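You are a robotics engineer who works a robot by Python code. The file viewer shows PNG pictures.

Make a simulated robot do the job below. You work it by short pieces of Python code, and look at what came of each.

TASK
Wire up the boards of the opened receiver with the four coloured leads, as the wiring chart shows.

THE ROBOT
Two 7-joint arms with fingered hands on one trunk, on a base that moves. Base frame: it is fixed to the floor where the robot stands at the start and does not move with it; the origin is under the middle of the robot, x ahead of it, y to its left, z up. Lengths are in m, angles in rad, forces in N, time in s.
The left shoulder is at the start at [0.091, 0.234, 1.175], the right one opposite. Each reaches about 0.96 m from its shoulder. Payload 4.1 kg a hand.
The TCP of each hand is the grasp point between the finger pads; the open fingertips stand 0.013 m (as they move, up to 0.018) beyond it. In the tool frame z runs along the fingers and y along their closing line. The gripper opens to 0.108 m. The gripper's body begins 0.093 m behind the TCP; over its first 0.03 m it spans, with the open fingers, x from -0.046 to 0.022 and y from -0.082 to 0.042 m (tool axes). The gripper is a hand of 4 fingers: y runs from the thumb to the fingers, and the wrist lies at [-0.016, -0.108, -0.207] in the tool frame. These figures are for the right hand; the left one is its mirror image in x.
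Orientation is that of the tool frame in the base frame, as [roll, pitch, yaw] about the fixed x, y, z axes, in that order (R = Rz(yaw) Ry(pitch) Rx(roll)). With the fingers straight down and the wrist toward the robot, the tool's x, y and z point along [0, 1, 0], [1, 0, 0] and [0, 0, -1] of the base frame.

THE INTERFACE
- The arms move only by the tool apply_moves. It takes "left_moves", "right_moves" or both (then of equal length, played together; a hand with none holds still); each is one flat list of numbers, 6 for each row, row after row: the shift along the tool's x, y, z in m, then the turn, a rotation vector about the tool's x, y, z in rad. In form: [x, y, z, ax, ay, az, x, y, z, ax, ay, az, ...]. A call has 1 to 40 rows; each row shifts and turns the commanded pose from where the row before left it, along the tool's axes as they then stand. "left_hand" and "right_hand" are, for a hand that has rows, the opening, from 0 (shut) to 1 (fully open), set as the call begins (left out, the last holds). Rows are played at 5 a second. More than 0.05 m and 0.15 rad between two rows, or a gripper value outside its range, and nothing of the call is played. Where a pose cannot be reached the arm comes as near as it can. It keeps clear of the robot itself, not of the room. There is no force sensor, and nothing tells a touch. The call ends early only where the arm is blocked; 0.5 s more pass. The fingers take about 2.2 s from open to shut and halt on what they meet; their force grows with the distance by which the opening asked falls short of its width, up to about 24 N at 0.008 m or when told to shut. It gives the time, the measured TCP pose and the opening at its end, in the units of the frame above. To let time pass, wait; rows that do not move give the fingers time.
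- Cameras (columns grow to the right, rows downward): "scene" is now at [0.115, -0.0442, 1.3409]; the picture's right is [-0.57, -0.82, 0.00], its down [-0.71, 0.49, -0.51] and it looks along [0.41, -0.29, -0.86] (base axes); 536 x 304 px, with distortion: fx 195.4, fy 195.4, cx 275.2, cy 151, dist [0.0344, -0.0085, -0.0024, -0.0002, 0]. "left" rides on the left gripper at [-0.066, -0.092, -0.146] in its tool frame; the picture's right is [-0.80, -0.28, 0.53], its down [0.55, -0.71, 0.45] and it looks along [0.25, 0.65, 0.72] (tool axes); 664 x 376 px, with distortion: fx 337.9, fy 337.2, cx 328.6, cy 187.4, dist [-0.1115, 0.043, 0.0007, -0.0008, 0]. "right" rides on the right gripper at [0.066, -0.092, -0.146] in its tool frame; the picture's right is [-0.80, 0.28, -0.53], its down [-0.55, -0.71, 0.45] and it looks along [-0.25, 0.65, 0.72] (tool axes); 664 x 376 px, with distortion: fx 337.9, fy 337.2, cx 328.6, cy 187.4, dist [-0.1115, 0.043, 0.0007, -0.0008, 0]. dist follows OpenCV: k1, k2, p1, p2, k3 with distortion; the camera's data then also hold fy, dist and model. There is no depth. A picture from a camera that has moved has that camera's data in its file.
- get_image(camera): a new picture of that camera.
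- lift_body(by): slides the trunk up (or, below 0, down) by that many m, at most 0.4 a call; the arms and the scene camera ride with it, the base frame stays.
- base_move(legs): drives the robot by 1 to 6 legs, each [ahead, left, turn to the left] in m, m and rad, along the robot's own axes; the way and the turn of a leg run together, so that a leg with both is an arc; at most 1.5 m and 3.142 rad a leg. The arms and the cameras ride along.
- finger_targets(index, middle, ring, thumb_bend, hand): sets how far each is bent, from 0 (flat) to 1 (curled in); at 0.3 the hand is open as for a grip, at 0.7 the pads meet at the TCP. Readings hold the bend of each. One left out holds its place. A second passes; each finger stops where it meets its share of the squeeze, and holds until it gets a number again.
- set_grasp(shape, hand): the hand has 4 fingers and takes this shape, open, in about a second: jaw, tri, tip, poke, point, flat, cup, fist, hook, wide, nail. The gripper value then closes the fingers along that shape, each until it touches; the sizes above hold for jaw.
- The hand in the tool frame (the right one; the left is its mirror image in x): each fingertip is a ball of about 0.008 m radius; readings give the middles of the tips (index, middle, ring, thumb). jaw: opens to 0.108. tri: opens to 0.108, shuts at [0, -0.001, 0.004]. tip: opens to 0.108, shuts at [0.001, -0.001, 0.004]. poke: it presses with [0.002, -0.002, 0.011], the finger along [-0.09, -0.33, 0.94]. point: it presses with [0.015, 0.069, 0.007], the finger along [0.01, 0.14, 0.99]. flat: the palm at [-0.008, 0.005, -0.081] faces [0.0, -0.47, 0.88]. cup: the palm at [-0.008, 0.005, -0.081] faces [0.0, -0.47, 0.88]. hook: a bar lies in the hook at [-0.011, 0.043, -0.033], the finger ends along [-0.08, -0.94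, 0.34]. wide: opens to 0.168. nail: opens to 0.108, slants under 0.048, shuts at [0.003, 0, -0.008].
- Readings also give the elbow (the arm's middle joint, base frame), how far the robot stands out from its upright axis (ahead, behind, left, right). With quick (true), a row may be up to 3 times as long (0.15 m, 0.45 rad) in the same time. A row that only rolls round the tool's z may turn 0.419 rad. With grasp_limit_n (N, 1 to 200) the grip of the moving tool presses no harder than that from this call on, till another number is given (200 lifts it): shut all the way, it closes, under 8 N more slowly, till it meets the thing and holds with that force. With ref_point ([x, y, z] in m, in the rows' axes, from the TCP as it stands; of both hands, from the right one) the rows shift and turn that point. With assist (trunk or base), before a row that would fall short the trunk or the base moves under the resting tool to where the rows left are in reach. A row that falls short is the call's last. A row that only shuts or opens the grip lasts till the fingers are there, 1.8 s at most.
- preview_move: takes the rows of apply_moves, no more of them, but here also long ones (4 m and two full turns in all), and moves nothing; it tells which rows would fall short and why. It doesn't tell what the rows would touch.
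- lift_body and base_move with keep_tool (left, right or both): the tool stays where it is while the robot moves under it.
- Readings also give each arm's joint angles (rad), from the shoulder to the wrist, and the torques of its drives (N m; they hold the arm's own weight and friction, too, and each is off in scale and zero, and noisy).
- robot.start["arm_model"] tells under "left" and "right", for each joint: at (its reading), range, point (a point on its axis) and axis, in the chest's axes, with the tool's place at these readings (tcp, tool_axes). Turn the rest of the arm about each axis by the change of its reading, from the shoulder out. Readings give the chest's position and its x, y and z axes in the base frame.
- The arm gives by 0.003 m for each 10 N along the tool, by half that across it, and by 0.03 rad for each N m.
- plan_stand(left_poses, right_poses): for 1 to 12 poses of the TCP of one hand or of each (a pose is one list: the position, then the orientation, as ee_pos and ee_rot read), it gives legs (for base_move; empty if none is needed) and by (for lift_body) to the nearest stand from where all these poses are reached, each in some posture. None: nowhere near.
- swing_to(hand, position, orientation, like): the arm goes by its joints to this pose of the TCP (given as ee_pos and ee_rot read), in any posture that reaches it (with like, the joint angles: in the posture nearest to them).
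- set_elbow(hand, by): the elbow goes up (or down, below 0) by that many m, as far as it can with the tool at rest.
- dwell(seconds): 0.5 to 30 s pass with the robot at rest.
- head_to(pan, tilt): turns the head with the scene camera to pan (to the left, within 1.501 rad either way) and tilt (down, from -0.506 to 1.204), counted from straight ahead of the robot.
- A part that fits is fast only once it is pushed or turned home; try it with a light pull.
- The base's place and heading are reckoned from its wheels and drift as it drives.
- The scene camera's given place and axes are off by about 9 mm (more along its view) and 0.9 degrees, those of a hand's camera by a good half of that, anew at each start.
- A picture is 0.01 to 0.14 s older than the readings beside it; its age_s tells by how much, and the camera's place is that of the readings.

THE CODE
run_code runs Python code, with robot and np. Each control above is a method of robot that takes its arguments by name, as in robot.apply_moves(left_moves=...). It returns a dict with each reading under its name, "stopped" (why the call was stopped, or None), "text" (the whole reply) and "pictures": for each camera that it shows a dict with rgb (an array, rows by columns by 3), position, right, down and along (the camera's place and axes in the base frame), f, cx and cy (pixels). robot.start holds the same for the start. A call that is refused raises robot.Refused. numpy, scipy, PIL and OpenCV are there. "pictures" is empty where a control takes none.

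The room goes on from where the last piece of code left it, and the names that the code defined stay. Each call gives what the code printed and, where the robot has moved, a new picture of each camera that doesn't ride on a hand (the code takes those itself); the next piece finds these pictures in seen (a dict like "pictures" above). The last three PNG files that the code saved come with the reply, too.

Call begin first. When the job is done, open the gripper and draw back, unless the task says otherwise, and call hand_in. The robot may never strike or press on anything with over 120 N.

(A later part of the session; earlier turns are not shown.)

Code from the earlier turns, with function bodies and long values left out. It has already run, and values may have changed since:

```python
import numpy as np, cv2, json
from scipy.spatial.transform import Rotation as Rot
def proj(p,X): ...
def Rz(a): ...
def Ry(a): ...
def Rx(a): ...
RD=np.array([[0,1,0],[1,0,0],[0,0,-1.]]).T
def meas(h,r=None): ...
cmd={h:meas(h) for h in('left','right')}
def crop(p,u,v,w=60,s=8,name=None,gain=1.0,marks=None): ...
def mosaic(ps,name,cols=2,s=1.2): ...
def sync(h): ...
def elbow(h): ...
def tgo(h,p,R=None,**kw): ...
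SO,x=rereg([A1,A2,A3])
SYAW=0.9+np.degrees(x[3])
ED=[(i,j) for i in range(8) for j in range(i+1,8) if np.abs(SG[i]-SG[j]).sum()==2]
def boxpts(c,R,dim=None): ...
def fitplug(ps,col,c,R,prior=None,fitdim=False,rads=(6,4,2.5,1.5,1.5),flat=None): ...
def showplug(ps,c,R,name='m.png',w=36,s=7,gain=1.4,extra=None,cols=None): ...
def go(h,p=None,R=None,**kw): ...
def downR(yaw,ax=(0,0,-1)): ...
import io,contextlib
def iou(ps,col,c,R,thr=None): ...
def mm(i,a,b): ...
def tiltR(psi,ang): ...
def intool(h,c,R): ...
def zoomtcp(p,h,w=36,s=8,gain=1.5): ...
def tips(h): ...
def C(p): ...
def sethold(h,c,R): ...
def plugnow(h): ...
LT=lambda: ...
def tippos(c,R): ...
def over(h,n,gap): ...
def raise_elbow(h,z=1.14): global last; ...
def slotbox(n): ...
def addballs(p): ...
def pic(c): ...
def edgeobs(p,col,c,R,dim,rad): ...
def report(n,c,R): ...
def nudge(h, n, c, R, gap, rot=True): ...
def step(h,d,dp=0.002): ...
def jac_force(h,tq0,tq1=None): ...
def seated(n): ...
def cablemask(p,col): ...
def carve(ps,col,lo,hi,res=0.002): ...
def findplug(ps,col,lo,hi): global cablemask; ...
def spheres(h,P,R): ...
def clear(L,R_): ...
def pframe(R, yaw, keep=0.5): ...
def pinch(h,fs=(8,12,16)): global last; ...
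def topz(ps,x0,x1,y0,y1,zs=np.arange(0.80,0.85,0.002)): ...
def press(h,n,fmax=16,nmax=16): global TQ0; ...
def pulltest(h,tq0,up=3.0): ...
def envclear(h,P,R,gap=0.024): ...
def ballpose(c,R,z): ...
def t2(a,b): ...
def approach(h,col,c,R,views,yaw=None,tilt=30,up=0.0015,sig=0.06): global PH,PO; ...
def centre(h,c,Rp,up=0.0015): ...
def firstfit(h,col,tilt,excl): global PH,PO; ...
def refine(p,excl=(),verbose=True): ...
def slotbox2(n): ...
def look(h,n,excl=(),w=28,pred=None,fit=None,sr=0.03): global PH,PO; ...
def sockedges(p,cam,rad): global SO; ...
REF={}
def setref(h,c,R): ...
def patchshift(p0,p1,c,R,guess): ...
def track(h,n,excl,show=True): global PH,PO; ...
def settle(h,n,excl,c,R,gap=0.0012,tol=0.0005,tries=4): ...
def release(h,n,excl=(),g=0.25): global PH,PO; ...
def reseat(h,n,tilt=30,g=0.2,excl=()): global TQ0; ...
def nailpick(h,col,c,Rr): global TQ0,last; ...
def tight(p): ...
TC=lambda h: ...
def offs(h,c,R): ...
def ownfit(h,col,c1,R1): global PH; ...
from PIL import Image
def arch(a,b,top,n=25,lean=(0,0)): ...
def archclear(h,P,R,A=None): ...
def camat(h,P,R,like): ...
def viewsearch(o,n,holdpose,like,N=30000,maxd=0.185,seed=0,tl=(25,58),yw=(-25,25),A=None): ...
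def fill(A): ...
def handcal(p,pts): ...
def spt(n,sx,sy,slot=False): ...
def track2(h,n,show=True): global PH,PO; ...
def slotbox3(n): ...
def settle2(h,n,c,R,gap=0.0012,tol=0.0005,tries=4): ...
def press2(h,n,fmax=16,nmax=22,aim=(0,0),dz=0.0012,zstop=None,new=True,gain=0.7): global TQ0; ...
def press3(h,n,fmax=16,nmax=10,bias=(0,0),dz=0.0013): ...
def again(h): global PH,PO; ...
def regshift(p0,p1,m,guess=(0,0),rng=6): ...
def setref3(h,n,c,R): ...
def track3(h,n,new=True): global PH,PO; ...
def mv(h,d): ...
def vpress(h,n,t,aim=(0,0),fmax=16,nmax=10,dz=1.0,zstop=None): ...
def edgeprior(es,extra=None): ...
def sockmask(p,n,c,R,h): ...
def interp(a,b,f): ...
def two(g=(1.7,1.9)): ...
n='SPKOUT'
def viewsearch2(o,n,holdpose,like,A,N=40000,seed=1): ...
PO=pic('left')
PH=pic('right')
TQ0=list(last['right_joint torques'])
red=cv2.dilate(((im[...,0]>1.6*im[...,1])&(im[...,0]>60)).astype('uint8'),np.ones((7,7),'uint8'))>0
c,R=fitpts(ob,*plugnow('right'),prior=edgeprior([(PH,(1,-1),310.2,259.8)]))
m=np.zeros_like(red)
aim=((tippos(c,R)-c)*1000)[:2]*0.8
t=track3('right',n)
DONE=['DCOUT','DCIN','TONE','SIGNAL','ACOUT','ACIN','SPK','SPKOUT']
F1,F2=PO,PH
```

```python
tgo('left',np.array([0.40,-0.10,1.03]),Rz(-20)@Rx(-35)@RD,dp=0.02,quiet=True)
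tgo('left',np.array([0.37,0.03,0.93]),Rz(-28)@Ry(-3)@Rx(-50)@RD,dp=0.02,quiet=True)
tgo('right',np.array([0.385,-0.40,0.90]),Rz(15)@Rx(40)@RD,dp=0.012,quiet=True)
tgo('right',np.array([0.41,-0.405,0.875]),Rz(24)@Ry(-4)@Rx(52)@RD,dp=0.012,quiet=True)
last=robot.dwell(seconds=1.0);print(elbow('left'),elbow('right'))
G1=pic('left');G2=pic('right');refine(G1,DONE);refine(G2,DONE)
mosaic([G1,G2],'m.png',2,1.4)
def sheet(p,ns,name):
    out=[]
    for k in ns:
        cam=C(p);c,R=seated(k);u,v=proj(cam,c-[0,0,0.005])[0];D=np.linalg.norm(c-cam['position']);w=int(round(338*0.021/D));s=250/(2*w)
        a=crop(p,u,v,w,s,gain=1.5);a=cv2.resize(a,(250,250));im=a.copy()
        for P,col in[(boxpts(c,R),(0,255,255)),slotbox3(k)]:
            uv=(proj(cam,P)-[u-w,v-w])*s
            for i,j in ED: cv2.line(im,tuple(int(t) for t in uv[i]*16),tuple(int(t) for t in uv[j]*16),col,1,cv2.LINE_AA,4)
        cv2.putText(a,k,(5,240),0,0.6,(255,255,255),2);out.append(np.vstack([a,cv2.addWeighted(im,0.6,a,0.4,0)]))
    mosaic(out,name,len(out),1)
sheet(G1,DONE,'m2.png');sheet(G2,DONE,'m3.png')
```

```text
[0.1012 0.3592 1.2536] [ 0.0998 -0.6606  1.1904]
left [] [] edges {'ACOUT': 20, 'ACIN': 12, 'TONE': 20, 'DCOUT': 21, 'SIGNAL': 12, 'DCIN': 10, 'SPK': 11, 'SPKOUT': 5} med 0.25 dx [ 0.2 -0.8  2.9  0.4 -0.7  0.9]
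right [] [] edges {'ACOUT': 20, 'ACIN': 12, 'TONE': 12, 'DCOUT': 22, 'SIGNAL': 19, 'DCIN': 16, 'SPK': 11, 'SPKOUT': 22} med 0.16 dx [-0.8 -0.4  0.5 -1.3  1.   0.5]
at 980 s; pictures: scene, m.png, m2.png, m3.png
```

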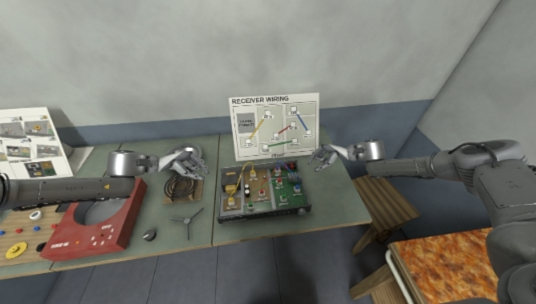

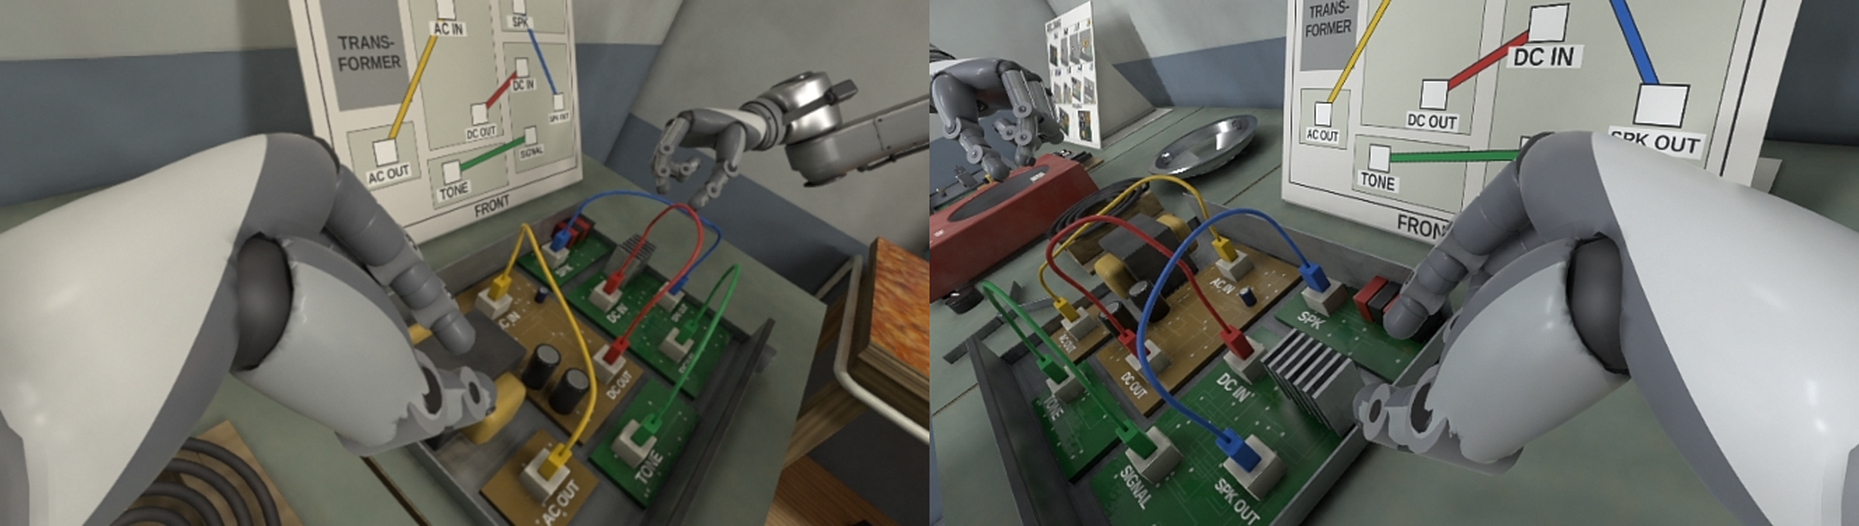

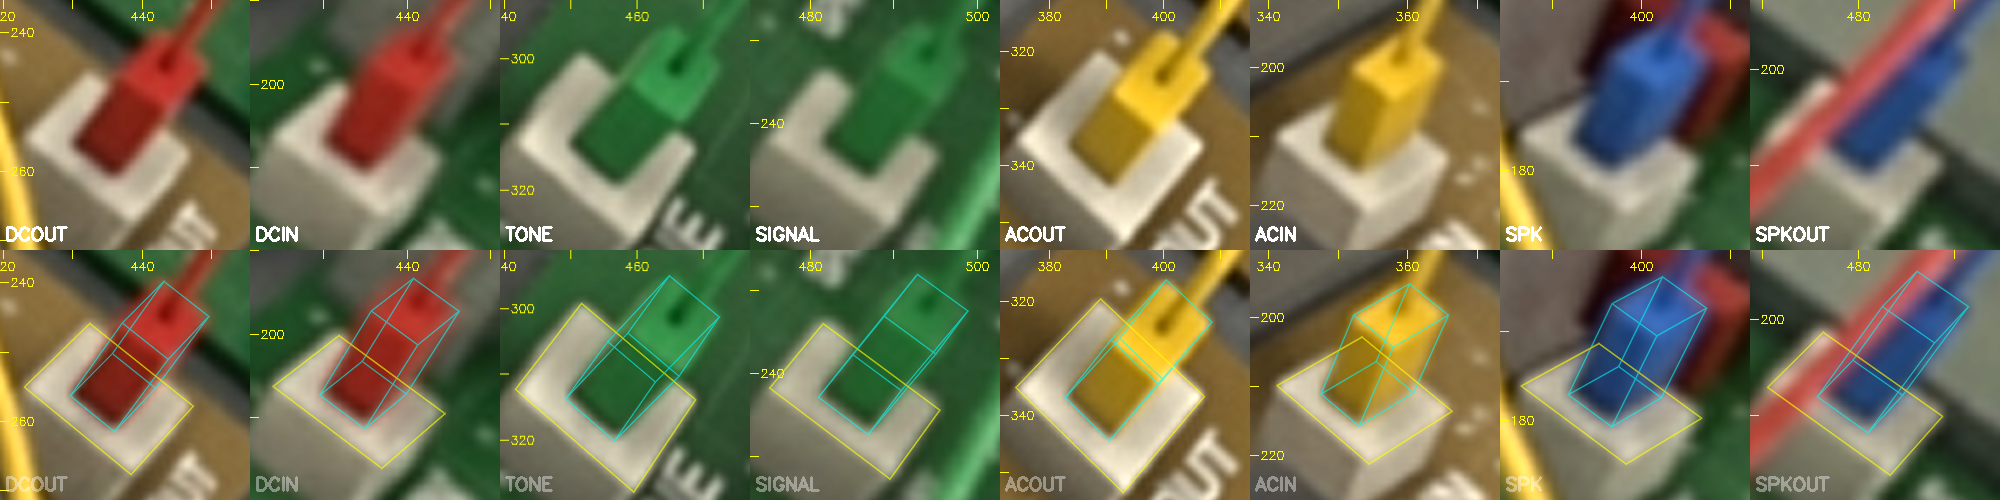

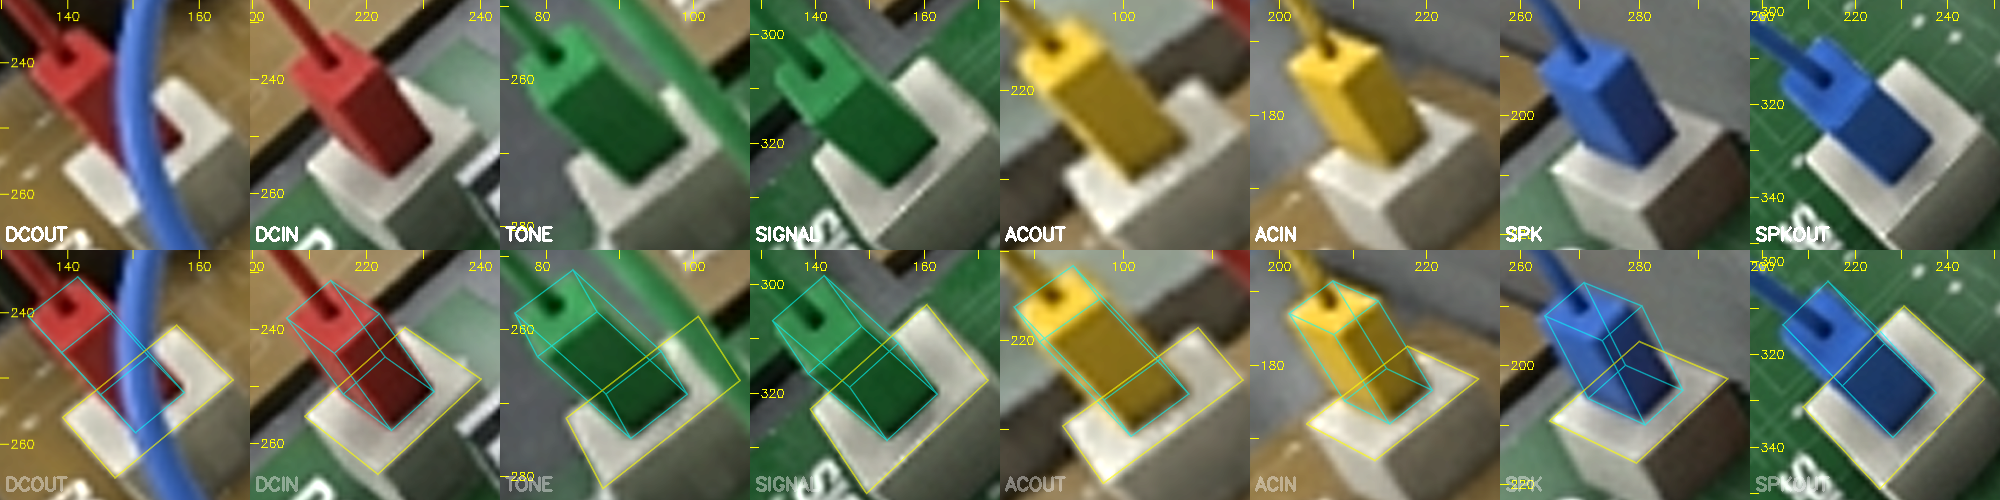

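```python
COL=dict(DCOUT='red',DCIN='red',TONE='green',SIGNAL='green',ACOUT='yellow',ACIN='yellow',SPK='blue',SPKOUT='blue')
for k in DONE:
    ps=[G1,G2]+([F2] if k in('SPK','SPKOUT','DCIN','SIGNAL','ACIN','DCOUT') else [])
    if k=='SPKOUT':ps=[F1,F2,G2]
    with contextlib.redirect_stdout(io.StringIO()):
        c,R=fitplug(ps,COL[k],*seated(k),rads=(2,1.5,1.5),prior=lambda c_,R_:Rot.from_matrix(R_@downR(SYAW).T).as_rotvec()/0.05)
    print(k,end=' ');report(k,c,R)
    if k=='SPK':showplug(ps,c,R,w=20,s=12,extra=[slotbox3(k)])
```

```text
DCOUT tip-slot mm [ 0.1  0.4 -6.3] rot deg [ 1.3 -1.3 -1.2]
DCIN tip-slot mm [-0.3  0.1 -6.6] rot deg [1.1 0.4 1.3]
TONE tip-slot mm [-0.1 -1.6 -6.6] rot deg [-3.   0.2  0.7]
SIGNAL tip-slot mm [-0.1 -0.1 -6.9] rot deg [1.1 0.2 0.6]
ACOUT tip-slot mm [-0.1 -0.6 -6.7] rot deg [-1.5  0.6 -2.2]
ACIN tip-slot mm [-0.9  0.1 -6.4] rot deg [-1.2  3.5  3.6]
SPK tip-slot mm [-0.2  0.6 -6. ] rot deg [-0.8 -2.4  1.1]
SPKOUT tip-slot mm [ 0.4  0.  -6.4] rot deg [ 0.8 -3.1  1.9]
at 980 s; pictures: m.png
```

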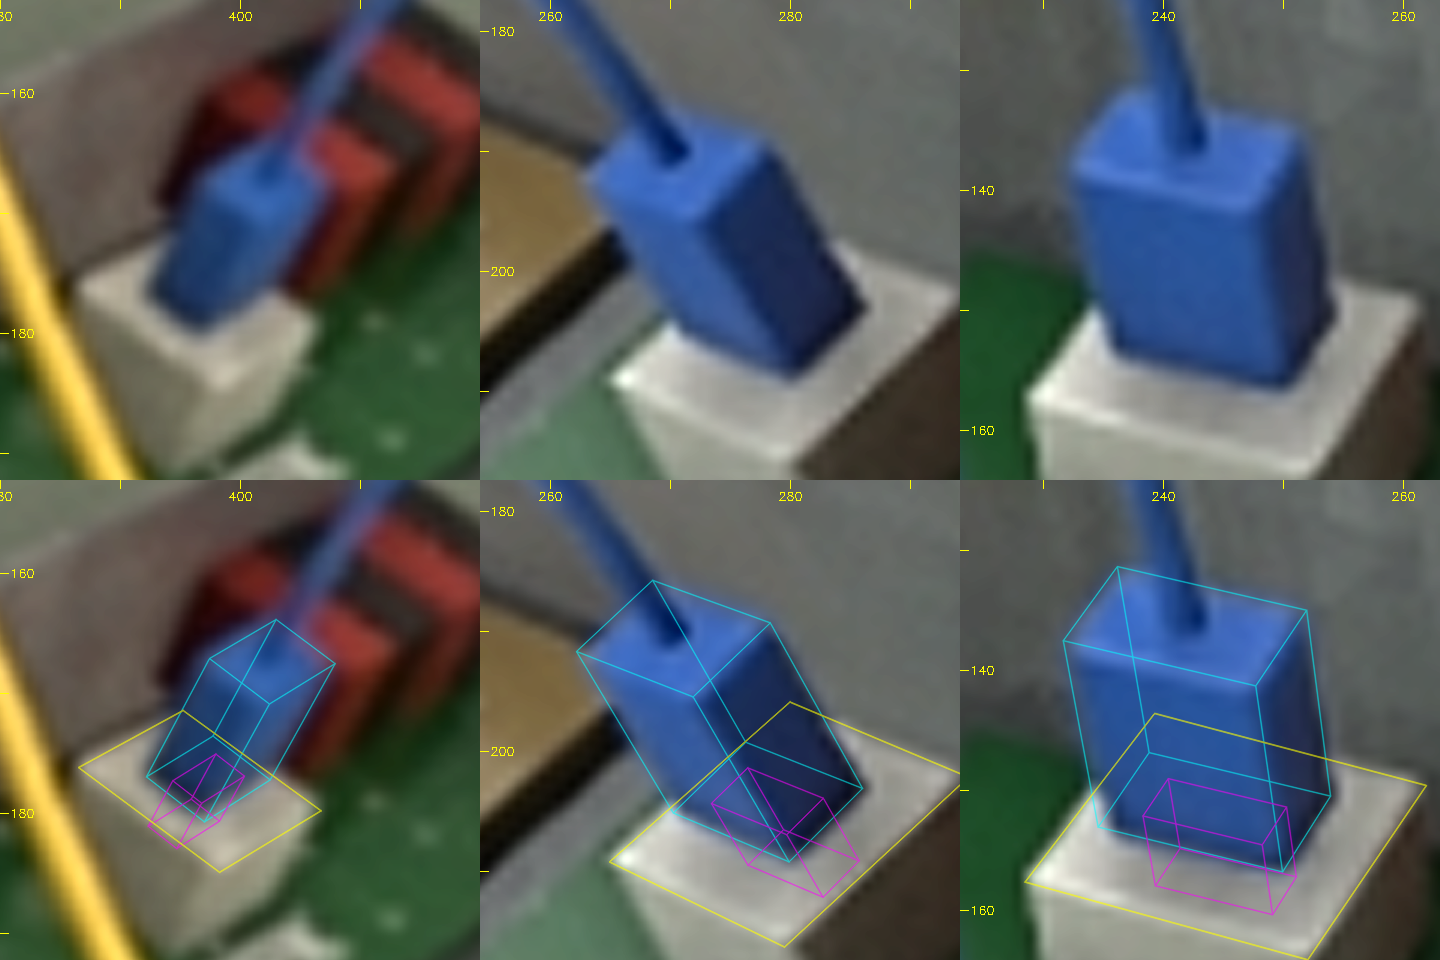

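```python
n='SPK';sync('left');sync('right')
tgo('right',np.array([0.46,-0.39,0.885]),Rz(18)@Ry(-5)@Rx(48)@RD,dp=0.012,quiet=True)
tgo('right',np.array([0.497,-0.367,0.870]),Rz(16)@Ry(-5)@Rx(46)@RD,dp=0.012,quiet=True)
Rl=Rz(3)@Ry(-2)@Rx(-22)@RD
top=SO[n]+[-0.0012,0,0.0192]
tgo('left',np.array([0.40,-0.03,1.0]),Rz(-15)@Rx(-38)@RD,dp=0.02,quiet=True,grip=0.0,grasp_limit_n=15)
tgo('left',np.array([0.455,-0.215,1.0]),Rl,dp=0.02,quiet=True)
last=robot.dwell(seconds=0.8);K0=pic('right');refine(K0,DONE);tips('left')
tp=np.array(pic('left')['tips']['left'])[[0,3]].mean(0);print(tp)
tgt=lambda dv,dz:top+[0,dv,0.0072+dz]-Rl@tp
tgo('left',tgt(0.028,0.05),Rl,dp=0.012,quiet=True)
tgo('left',tgt(0.016,0.008),Rl,dp=0.008,quiet=True)
go('left',tgt(0.006,0.003),Rl,dp=0.004);last=robot.dwell(seconds=0.8);tips('left')
PO=pic('right');PH=pic('left');PO['dx']=K0['dx'];refine(PH,DONE)
uo=np.round(proj(C(PO),SO[n]+[0,0,0.016])[0]);uh=np.array([338,270]);two((1.7,1.9));print(uo)
Image.fromarray(crop(K0,*uo,36,13,gain=1.7)).save('m.png')
```

```text
right [] [] edges {'ACIN': 19, 'DCOUT': 3, 'DCIN': 12, 'SPK': 10} med 0.17 dx [-1.2  0.9 -0.4 -2.1  1.6  0.9]
left tips [-0.0027  0.0049  0.0041] [-0.0022 -0.0046  0.0028] dist 0.0096 gap 0.0
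[-0.0024  0.0001  0.0034]
left t=995.4 p [ 0.465  -0.2508  0.8404] err(mm) [3.7 0.3 0.5] rot err [-0.    -0.004  0.   ] gap 0.0 stopped None
left tips [-0.0027  0.0049  0.0041] [-0.0022 -0.0046  0.0028] dist 0.0096 gap 0.0
left [] [] edges {'ACIN': 2} med 0.06 dx [-0.  -0.3  0.1  0.6  0.   0.3]
[206. 275.]
at 996 s; pictures: scene, m2.png, m.png
```

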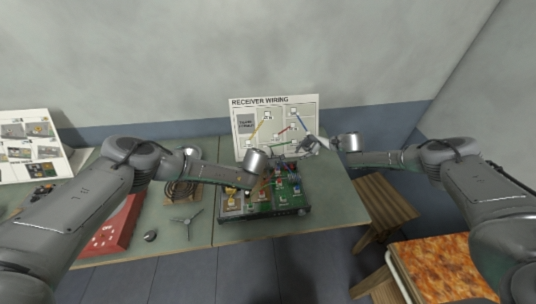

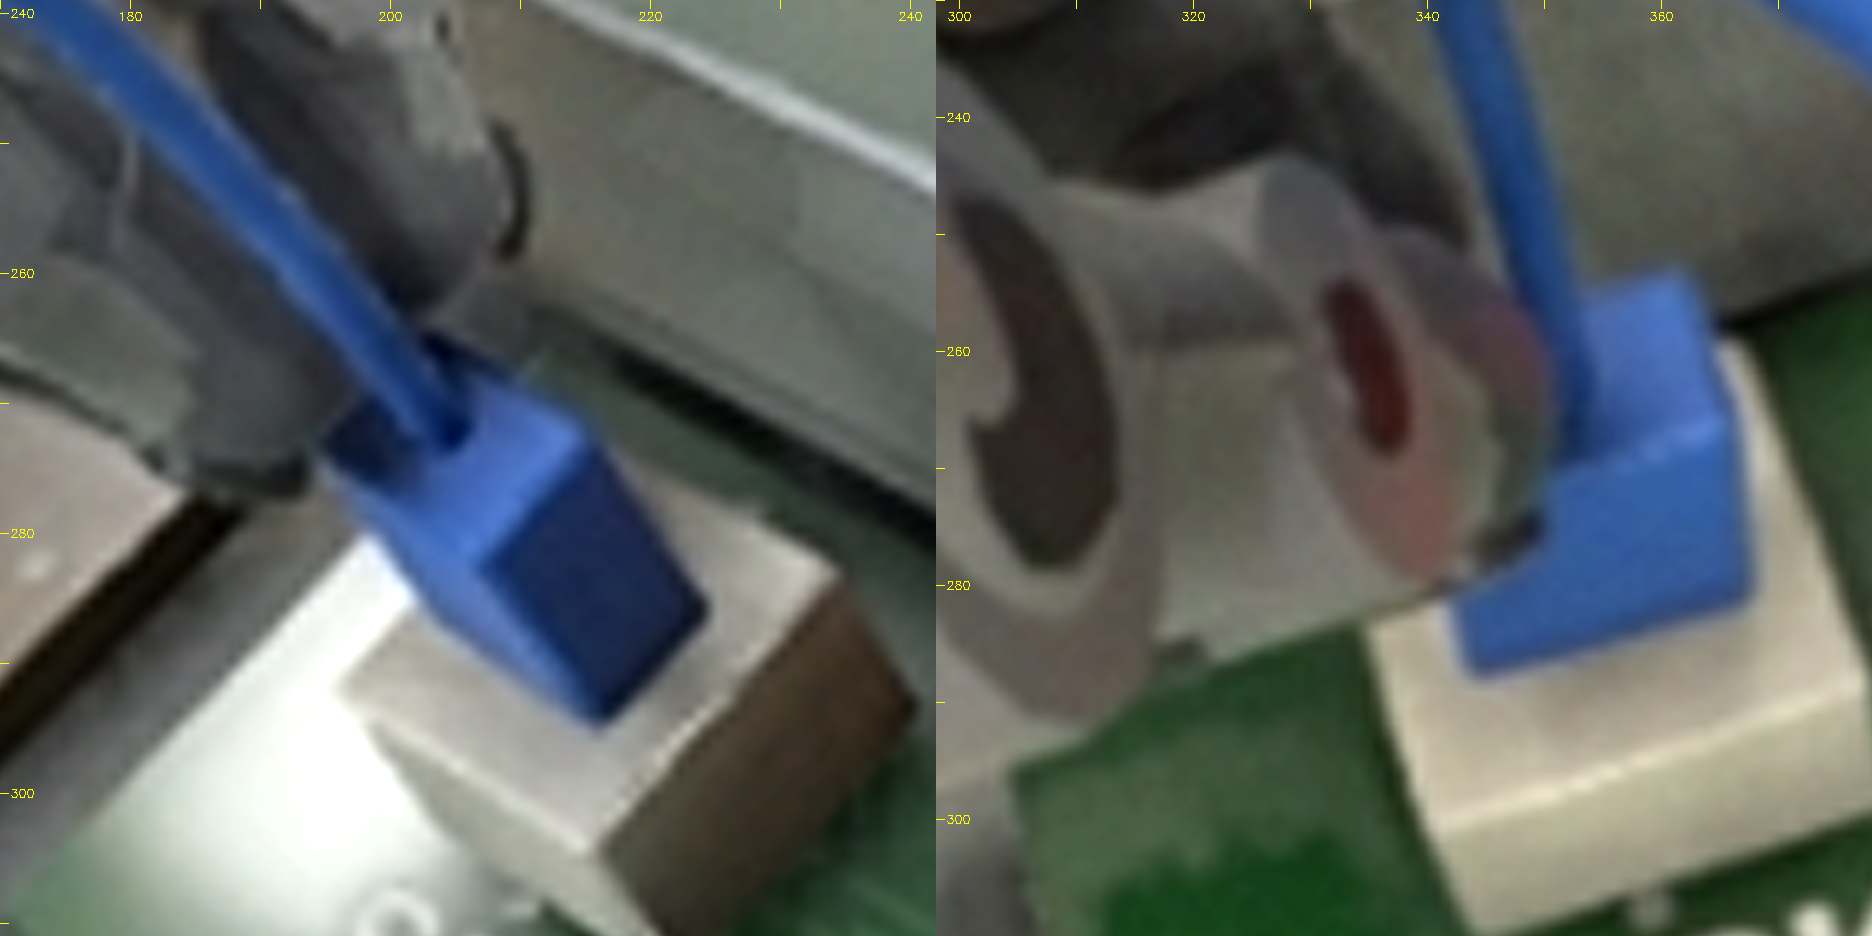

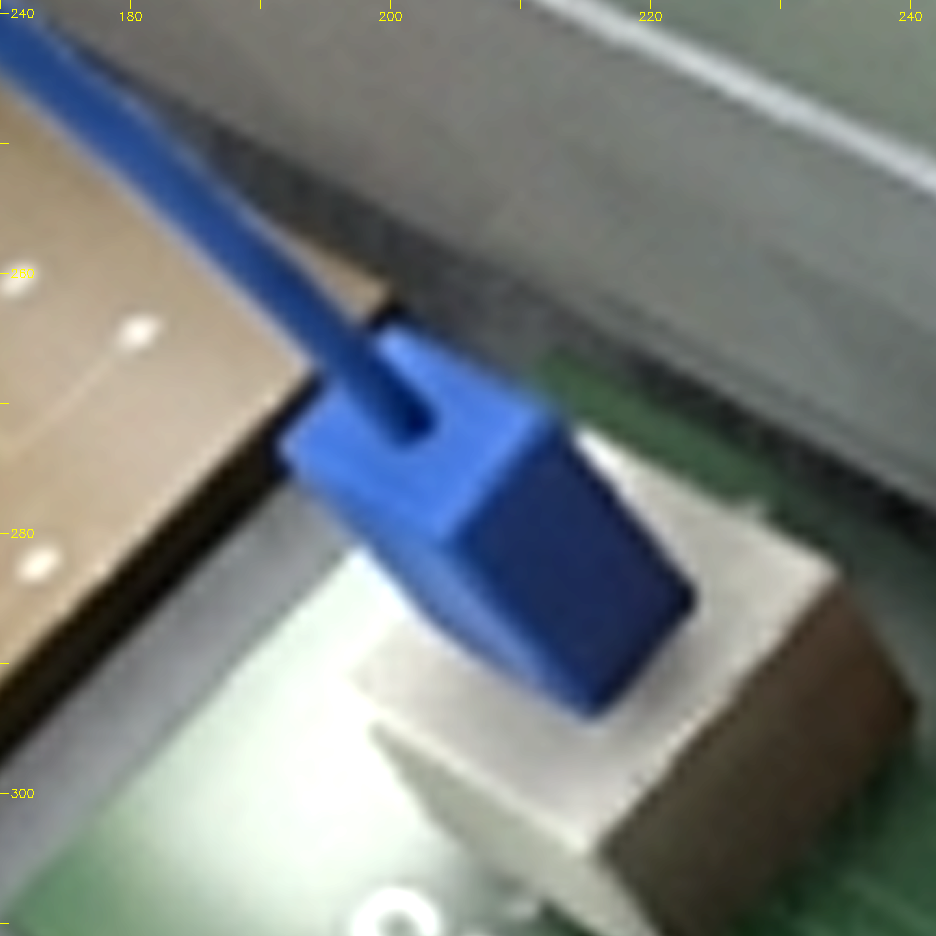

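```python
go('left',cmd['left'][0]+[0,0.003,0.001],grip=0.09,quiet=True);go('left',grip=0.09,quiet=True);tips('left')
tp=np.array(pic('left')['tips']['left'])[[0,3]].mean(0);print(tp)
go('left',tgt(0.0,0.002)+[-0.001,0,0],Rl,dp=0.003);last=robot.dwell(seconds=0.6)
PO=pic('right');PH=pic('left');PO['dx']=K0['dx'];PH['dx']=np.zeros(6);two((1.7,1.9));tips('left')
```

```text
left tips [-0.0005  0.013   0.0056] [-0.0001 -0.0128  0.0038] dist 0.0259 gap 0.0075
[-0.0003  0.0001  0.0047]
left t=999.4 p [ 0.4634 -0.258   0.8396] err(mm) [ 3.2  0.5 -1.3] rot err [-0.    -0.004  0.   ] gap 0.0076 stopped None
left tips [-0.0005  0.013   0.0056] [-0.0001 -0.0128  0.0038] dist 0.0259 gap 0.0076
at 1000 s; pictures: scene, m2.png
```

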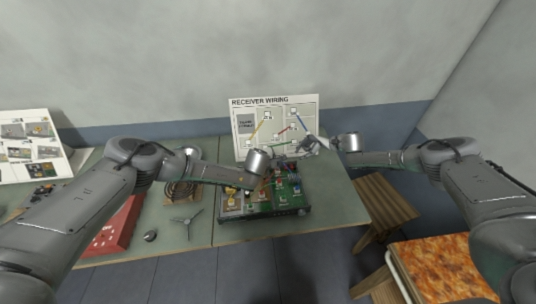

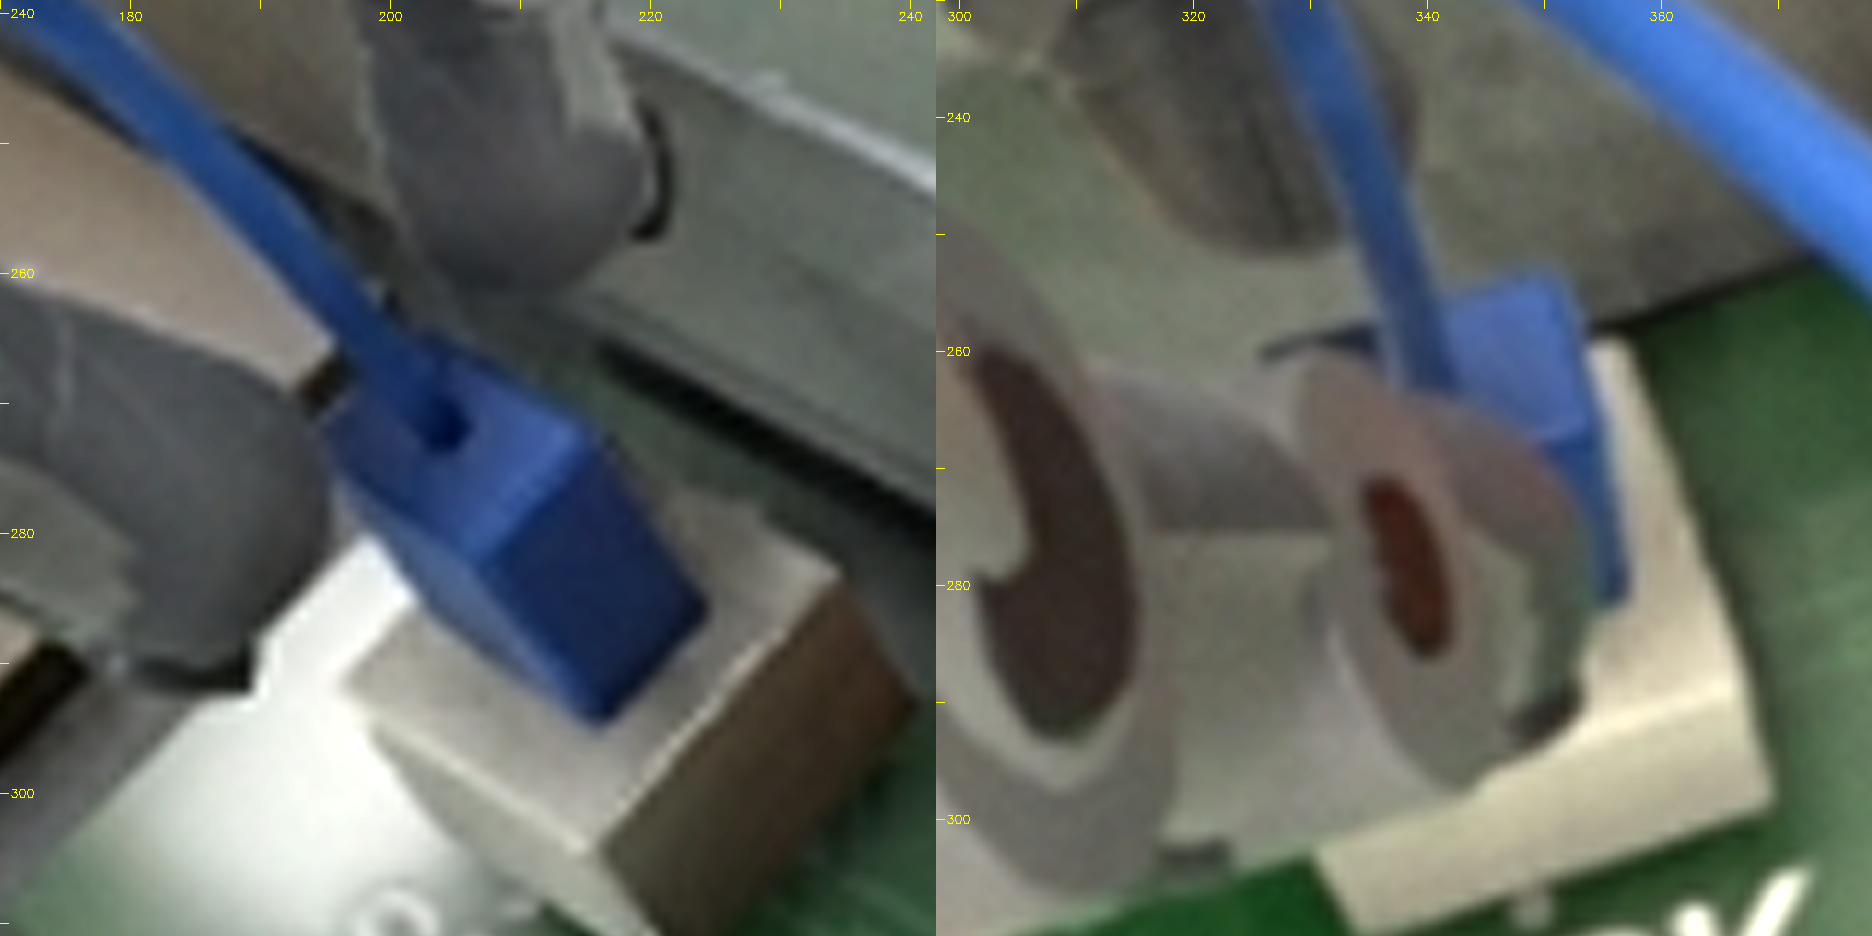

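```python
go('left',cmd['left'][0]+[-0.0015,-0.0005,-0.0105],dp=0.003);
go('left',grip=0.0,grasp_limit_n=6,quiet=True);last=robot.dwell(seconds=0.6);tips('left')
go('left',grip=0.0,grasp_limit_n=12,quiet=True);go('left',grip=0.0,grasp_limit_n=16,quiet=True);last=robot.dwell(seconds=0.5);tips('left')
PO=pic('right');PH=pic('left');PO['dx']=K0['dx'];PH['dx']=np.zeros(6);two((1.7,1.9))
TQ0=list(last['left_joint torques']);print(meas('left')[0])
```

```text
left t=1001.3 p [ 0.4612 -0.2579  0.828 ] err(mm) [ 2.4  1.1 -2.4] rot err [-0.    -0.004  0.   ] gap 0.0094 stopped None
left tips [-0.0013  0.0127  0.0043] [-0.0015 -0.0094  0.0029] dist 0.0221 gap 0.0064
left tips [-0.0017  0.0116  0.0041] [-0.001  -0.0085  0.0025] dist 0.0202 gap 0.0047
[ 0.461  -0.2577  0.8278]
at 1005 s; pictures: scene, m2.png
```

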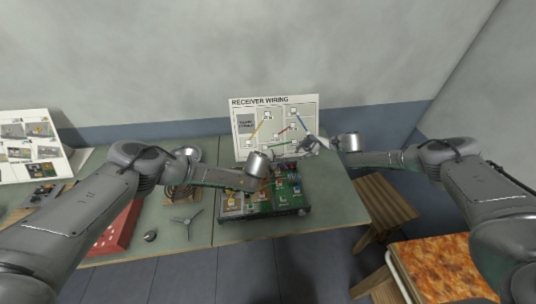

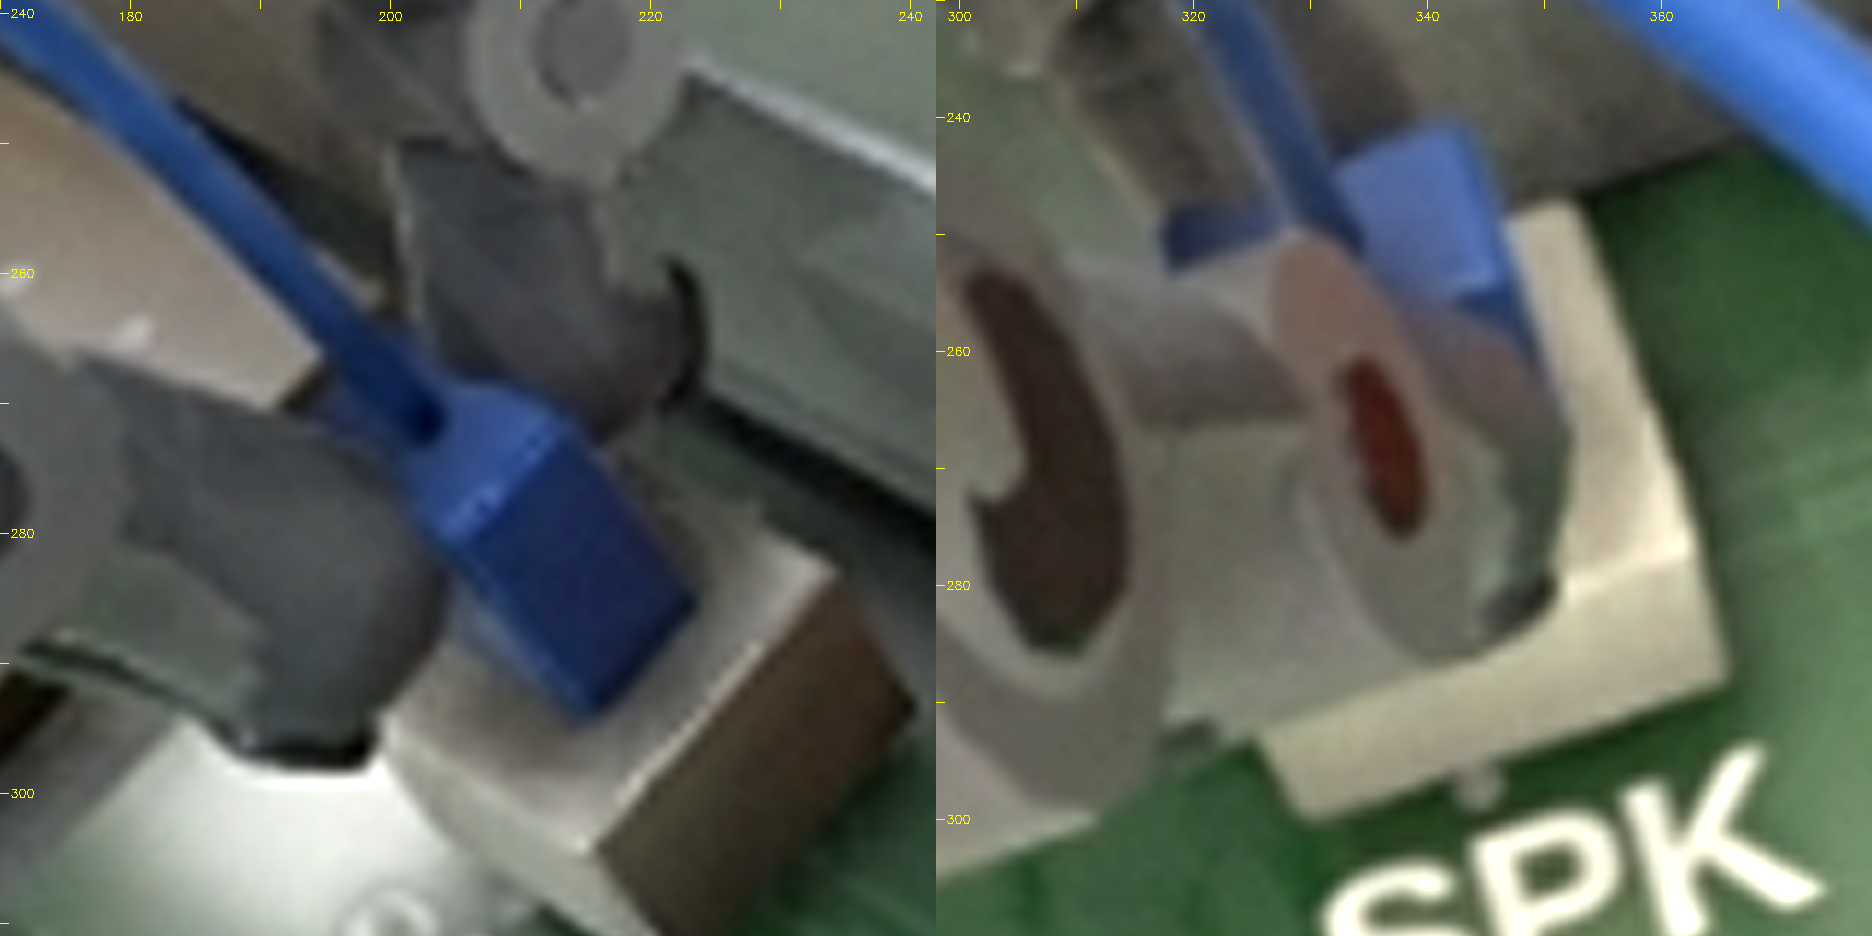

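```python
c0,R0=seated(n);R0=Ry(-3)@R0;c0=c0+[-0.001,0,0]
setref3('left',n,c0,R0);K1=PO
t=track3('left',n,new=False)
for k in range(12):
    mv('left',(0.15,0,-1.1));t=track3('left',n)
    if jac_force('left',TQ0)[2]>18:break
tips('left');two((1.7,1.9));K2=PO
for k in range(8):
    mv('left',(0,0,2.0));t=track3('left',n)
    if jac_force('left',TQ0)[2]<3.5:break
```

```text
tip [-0.1  0.  -7.1] res 0.0 shifts [-0.  0.] [-0.  0.] [-0. -0.] [-0.  0.] F [-0. -0. -0.]
tip [-0.4 -0.4 -7.4] res 0.2 shifts [0.6 0.2] [0.8 1.1] [-0.2 -0.1] [0.5 0.2] F [-0.3  0.9 -0.4]
tip [-0.2 -0.8 -7.4] res 0.3 shifts [0.4 0. ] [1.1 1.1] [-0.8  0.4] [0.5 0.2] F [-3.9  3.5  5.5]
tip [-0.2 -0.5 -7.4] res 0.2 shifts [0.7 0. ] [1.2 0.8] [-0.4  0.3] [0.4 0.2] F [-4.2  3.   5.9]
tip [ 0.2 -0.6 -7.2] res 0.3 shifts [ 0.9 -0.2] [1.7 0.3] [-0.2  1. ] [0.5 0.2] F [-4.9  2.3  6.9]
tip [ 0.1 -0.4 -7.4] res 0.3 shifts [ 1.  -0.1] [1.7 0.4] [-0.   0.6] [0.5 0.1] F [-5.3  2.1  9.5]
tip [ 0.  -0.3 -7.4] res 0.2 shifts [1.1 0. ] [1.6 0.5] [-0.   0.4] [0.5 0.1] F [-3.4  0.6  8.4]
tip [ 0.   0.  -7.7] res 0.2 shifts [ 1.1 -0.1] [1.6 0.5] [ 0.4 -0. ] [0.4 0.2] F [-3.2  0.7  8.7]
tip [ 0.2  0.1 -7.9] res 0.1 shifts [1.8 0. ] [2.4 0.4] [0.6 0.2] [0.5 0.5] F [-6.1  3.1  9.4]
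tip [ 0.1  0.  -7.6] res 0.1 shifts [2.5 0.1] [2.9 0.5] [0.4 0.5] [0.4 0.6] F [-4.9  3.1 11. ]
tip [ 0.1  0.1 -7.6] res 0.1 shifts [ 2.2 -0. ] [2.6 0.2] [0.4 0.6] [0.4 0.7] F [-6.4  2.2 15.5]
tip [-0.2 -0.4 -7.4] res 0.3 shifts [2.2 0. ] [2.6 0.3] [-0.8  1.1] [0.1 1.5] F [-6.4  3.8 18.7]
left tips [-0.0016  0.0111  0.0042] [-0.0014 -0.0092  0.0035] dist 0.0203 gap 0.0064
tip [-0.  -0.3 -7.7] res 0.2 shifts [ 1.4 -0.1] [2.1 0.2] [-0.5  1.1] [0.1 1.5] F [-4.5  1.8 13.2]
tip [-0.1 -0.3 -7.5] res 0.1 shifts [1.1 0. ] [1.6 0.3] [-0.4  1.3] [0.2 1.6] F [-6.3  2.6 12.8]
tip [ 0.1 -0.4 -7.4] res 0.1 shifts [1.  0.3] [1.6 0.5] [-0.4  1.5] [0.1 1.2] F [-5.   2.6  8.6]
tip [ 0.1 -0.4 -7.3] res 0.0 shifts [0.3 0.2] [0.9 0.4] [-0.3  1.4] [0.3 1.1] F [-3.8  0.9  3.7]
tip [ 0.3 -0.3 -7.4] res 0.1 shifts [0.3 0.2] [1.1 0.3] [-0.1  1.5] [0.3 1. ] F [-3.4  0.1 -1.9]
at 1016 s; pictures: scene, m2.png
```

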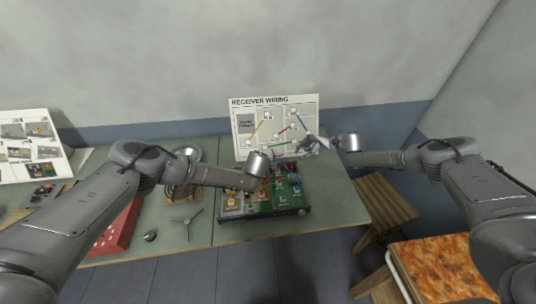

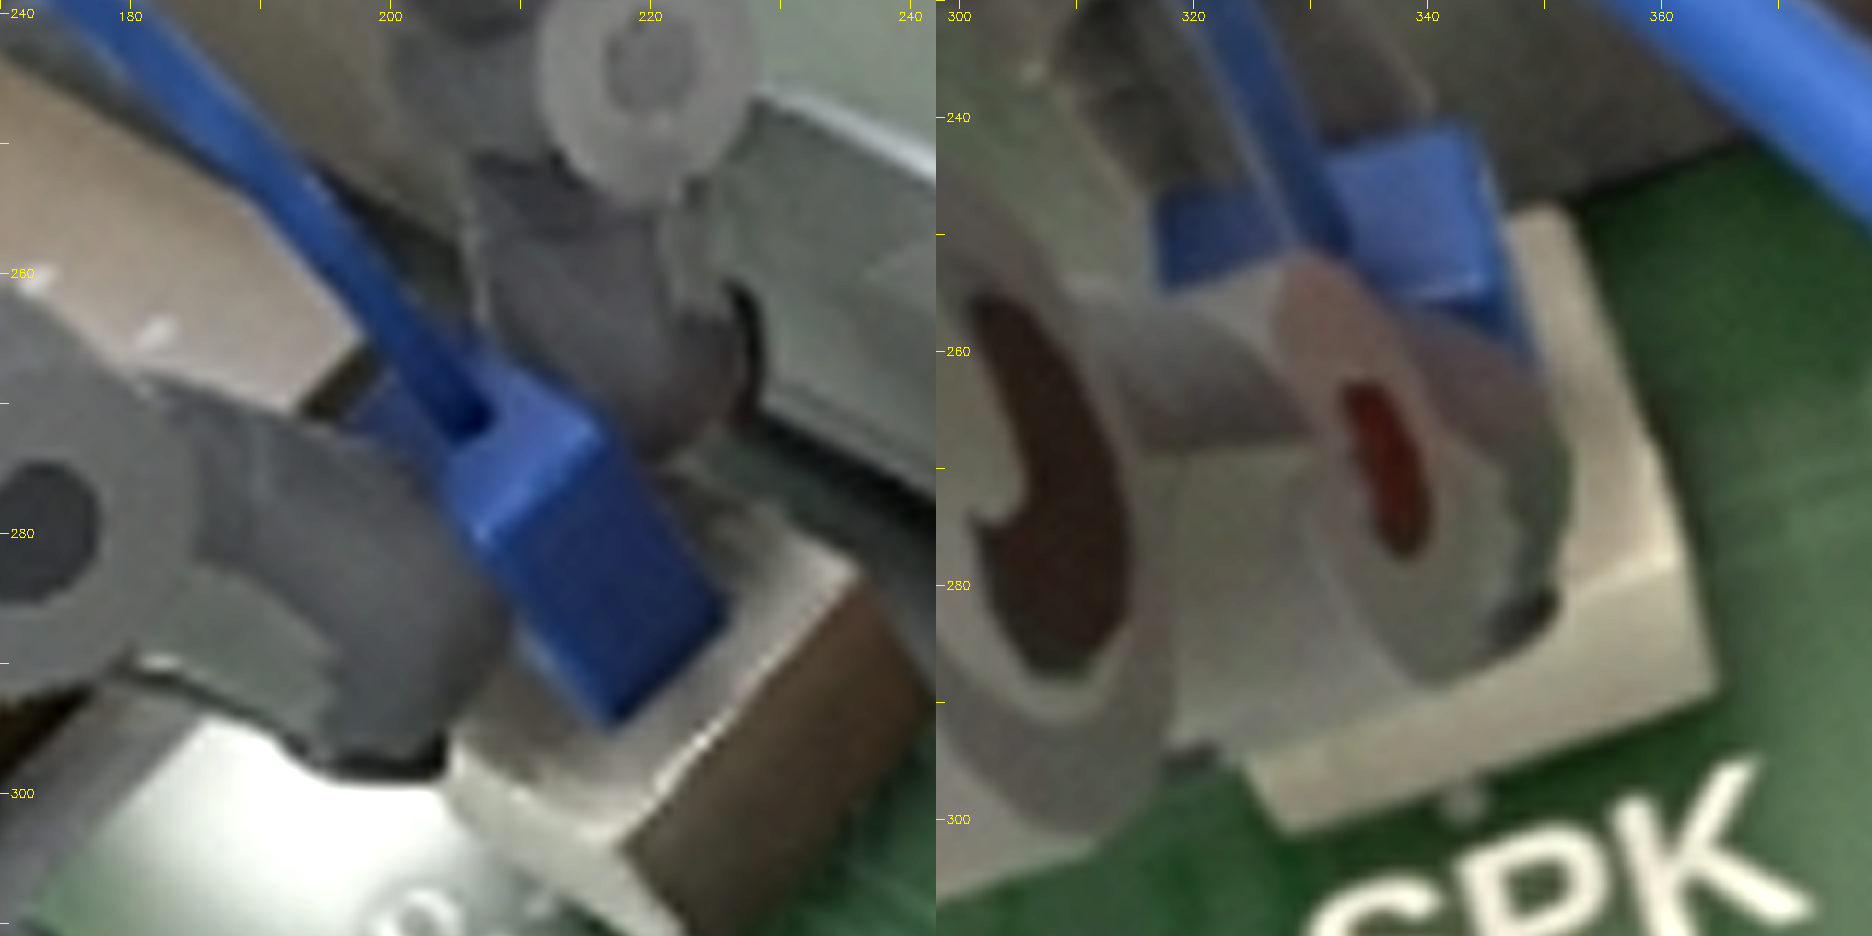

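```python
mv('left',(-1.0,0,-1.0));print(jac_force('left',TQ0))
go('left',grip=0.11,quiet=True);go('left',grip=0.11,quiet=True);tips('left');print(jac_force('left',TQ0))
go('left',cmd['left'][0]+[0,0.010,0.012],dp=0.004,quiet=True)
go('left',cmd['left'][0]+[0,0.02,0.03],dp=0.008,quiet=True)
last=robot.dwell(seconds=0.5)
K3=pic('right');K3['dx']=K0['dx']
mosaic([crop(K0,*uo,36,10,gain=1.7),crop(K3,*uo,36,10,gain=1.7)],'m.png',2,1)
tgo('left',cmd['left'][0]+[0,0.01,0.11],Rx(-28)@RD,dp=0.015,quiet=True)
tgo('right',np.array([0.46,-0.40,0.885]),Rz(20)@Ry(-5)@Rx(48)@RD,dp=0.012,quiet=True)
tgo('right',np.array([0.41,-0.405,0.875]),Rz(24)@Ry(-4)@Rx(52)@RD,dp=0.012,quiet=True)
last=robot.dwell(seconds=0.8)
G3=pic('right');refine(G3,DONE);sheet(G3,DONE,'m3.png')
```

```text
[ 0.6806 -2.2964 -2.7486]
left tips [-0.0015  0.0142  0.0048] [-0.0001 -0.0138  0.0044] dist 0.0280 gap 0.011
[-2.3454  0.7883  2.3409]
right [] [] edges {'ACOUT': 20, 'ACIN': 5, 'TONE': 8, 'DCOUT': 14, 'SIGNAL': 18, 'DCIN': 13, 'SPK': 8, 'SPKOUT': 20} med 0.15 dx [-1.1 -0.   0.9 -3.   2.6  0.6]
at 1029 s; pictures: scene, m.png, m3.png
```

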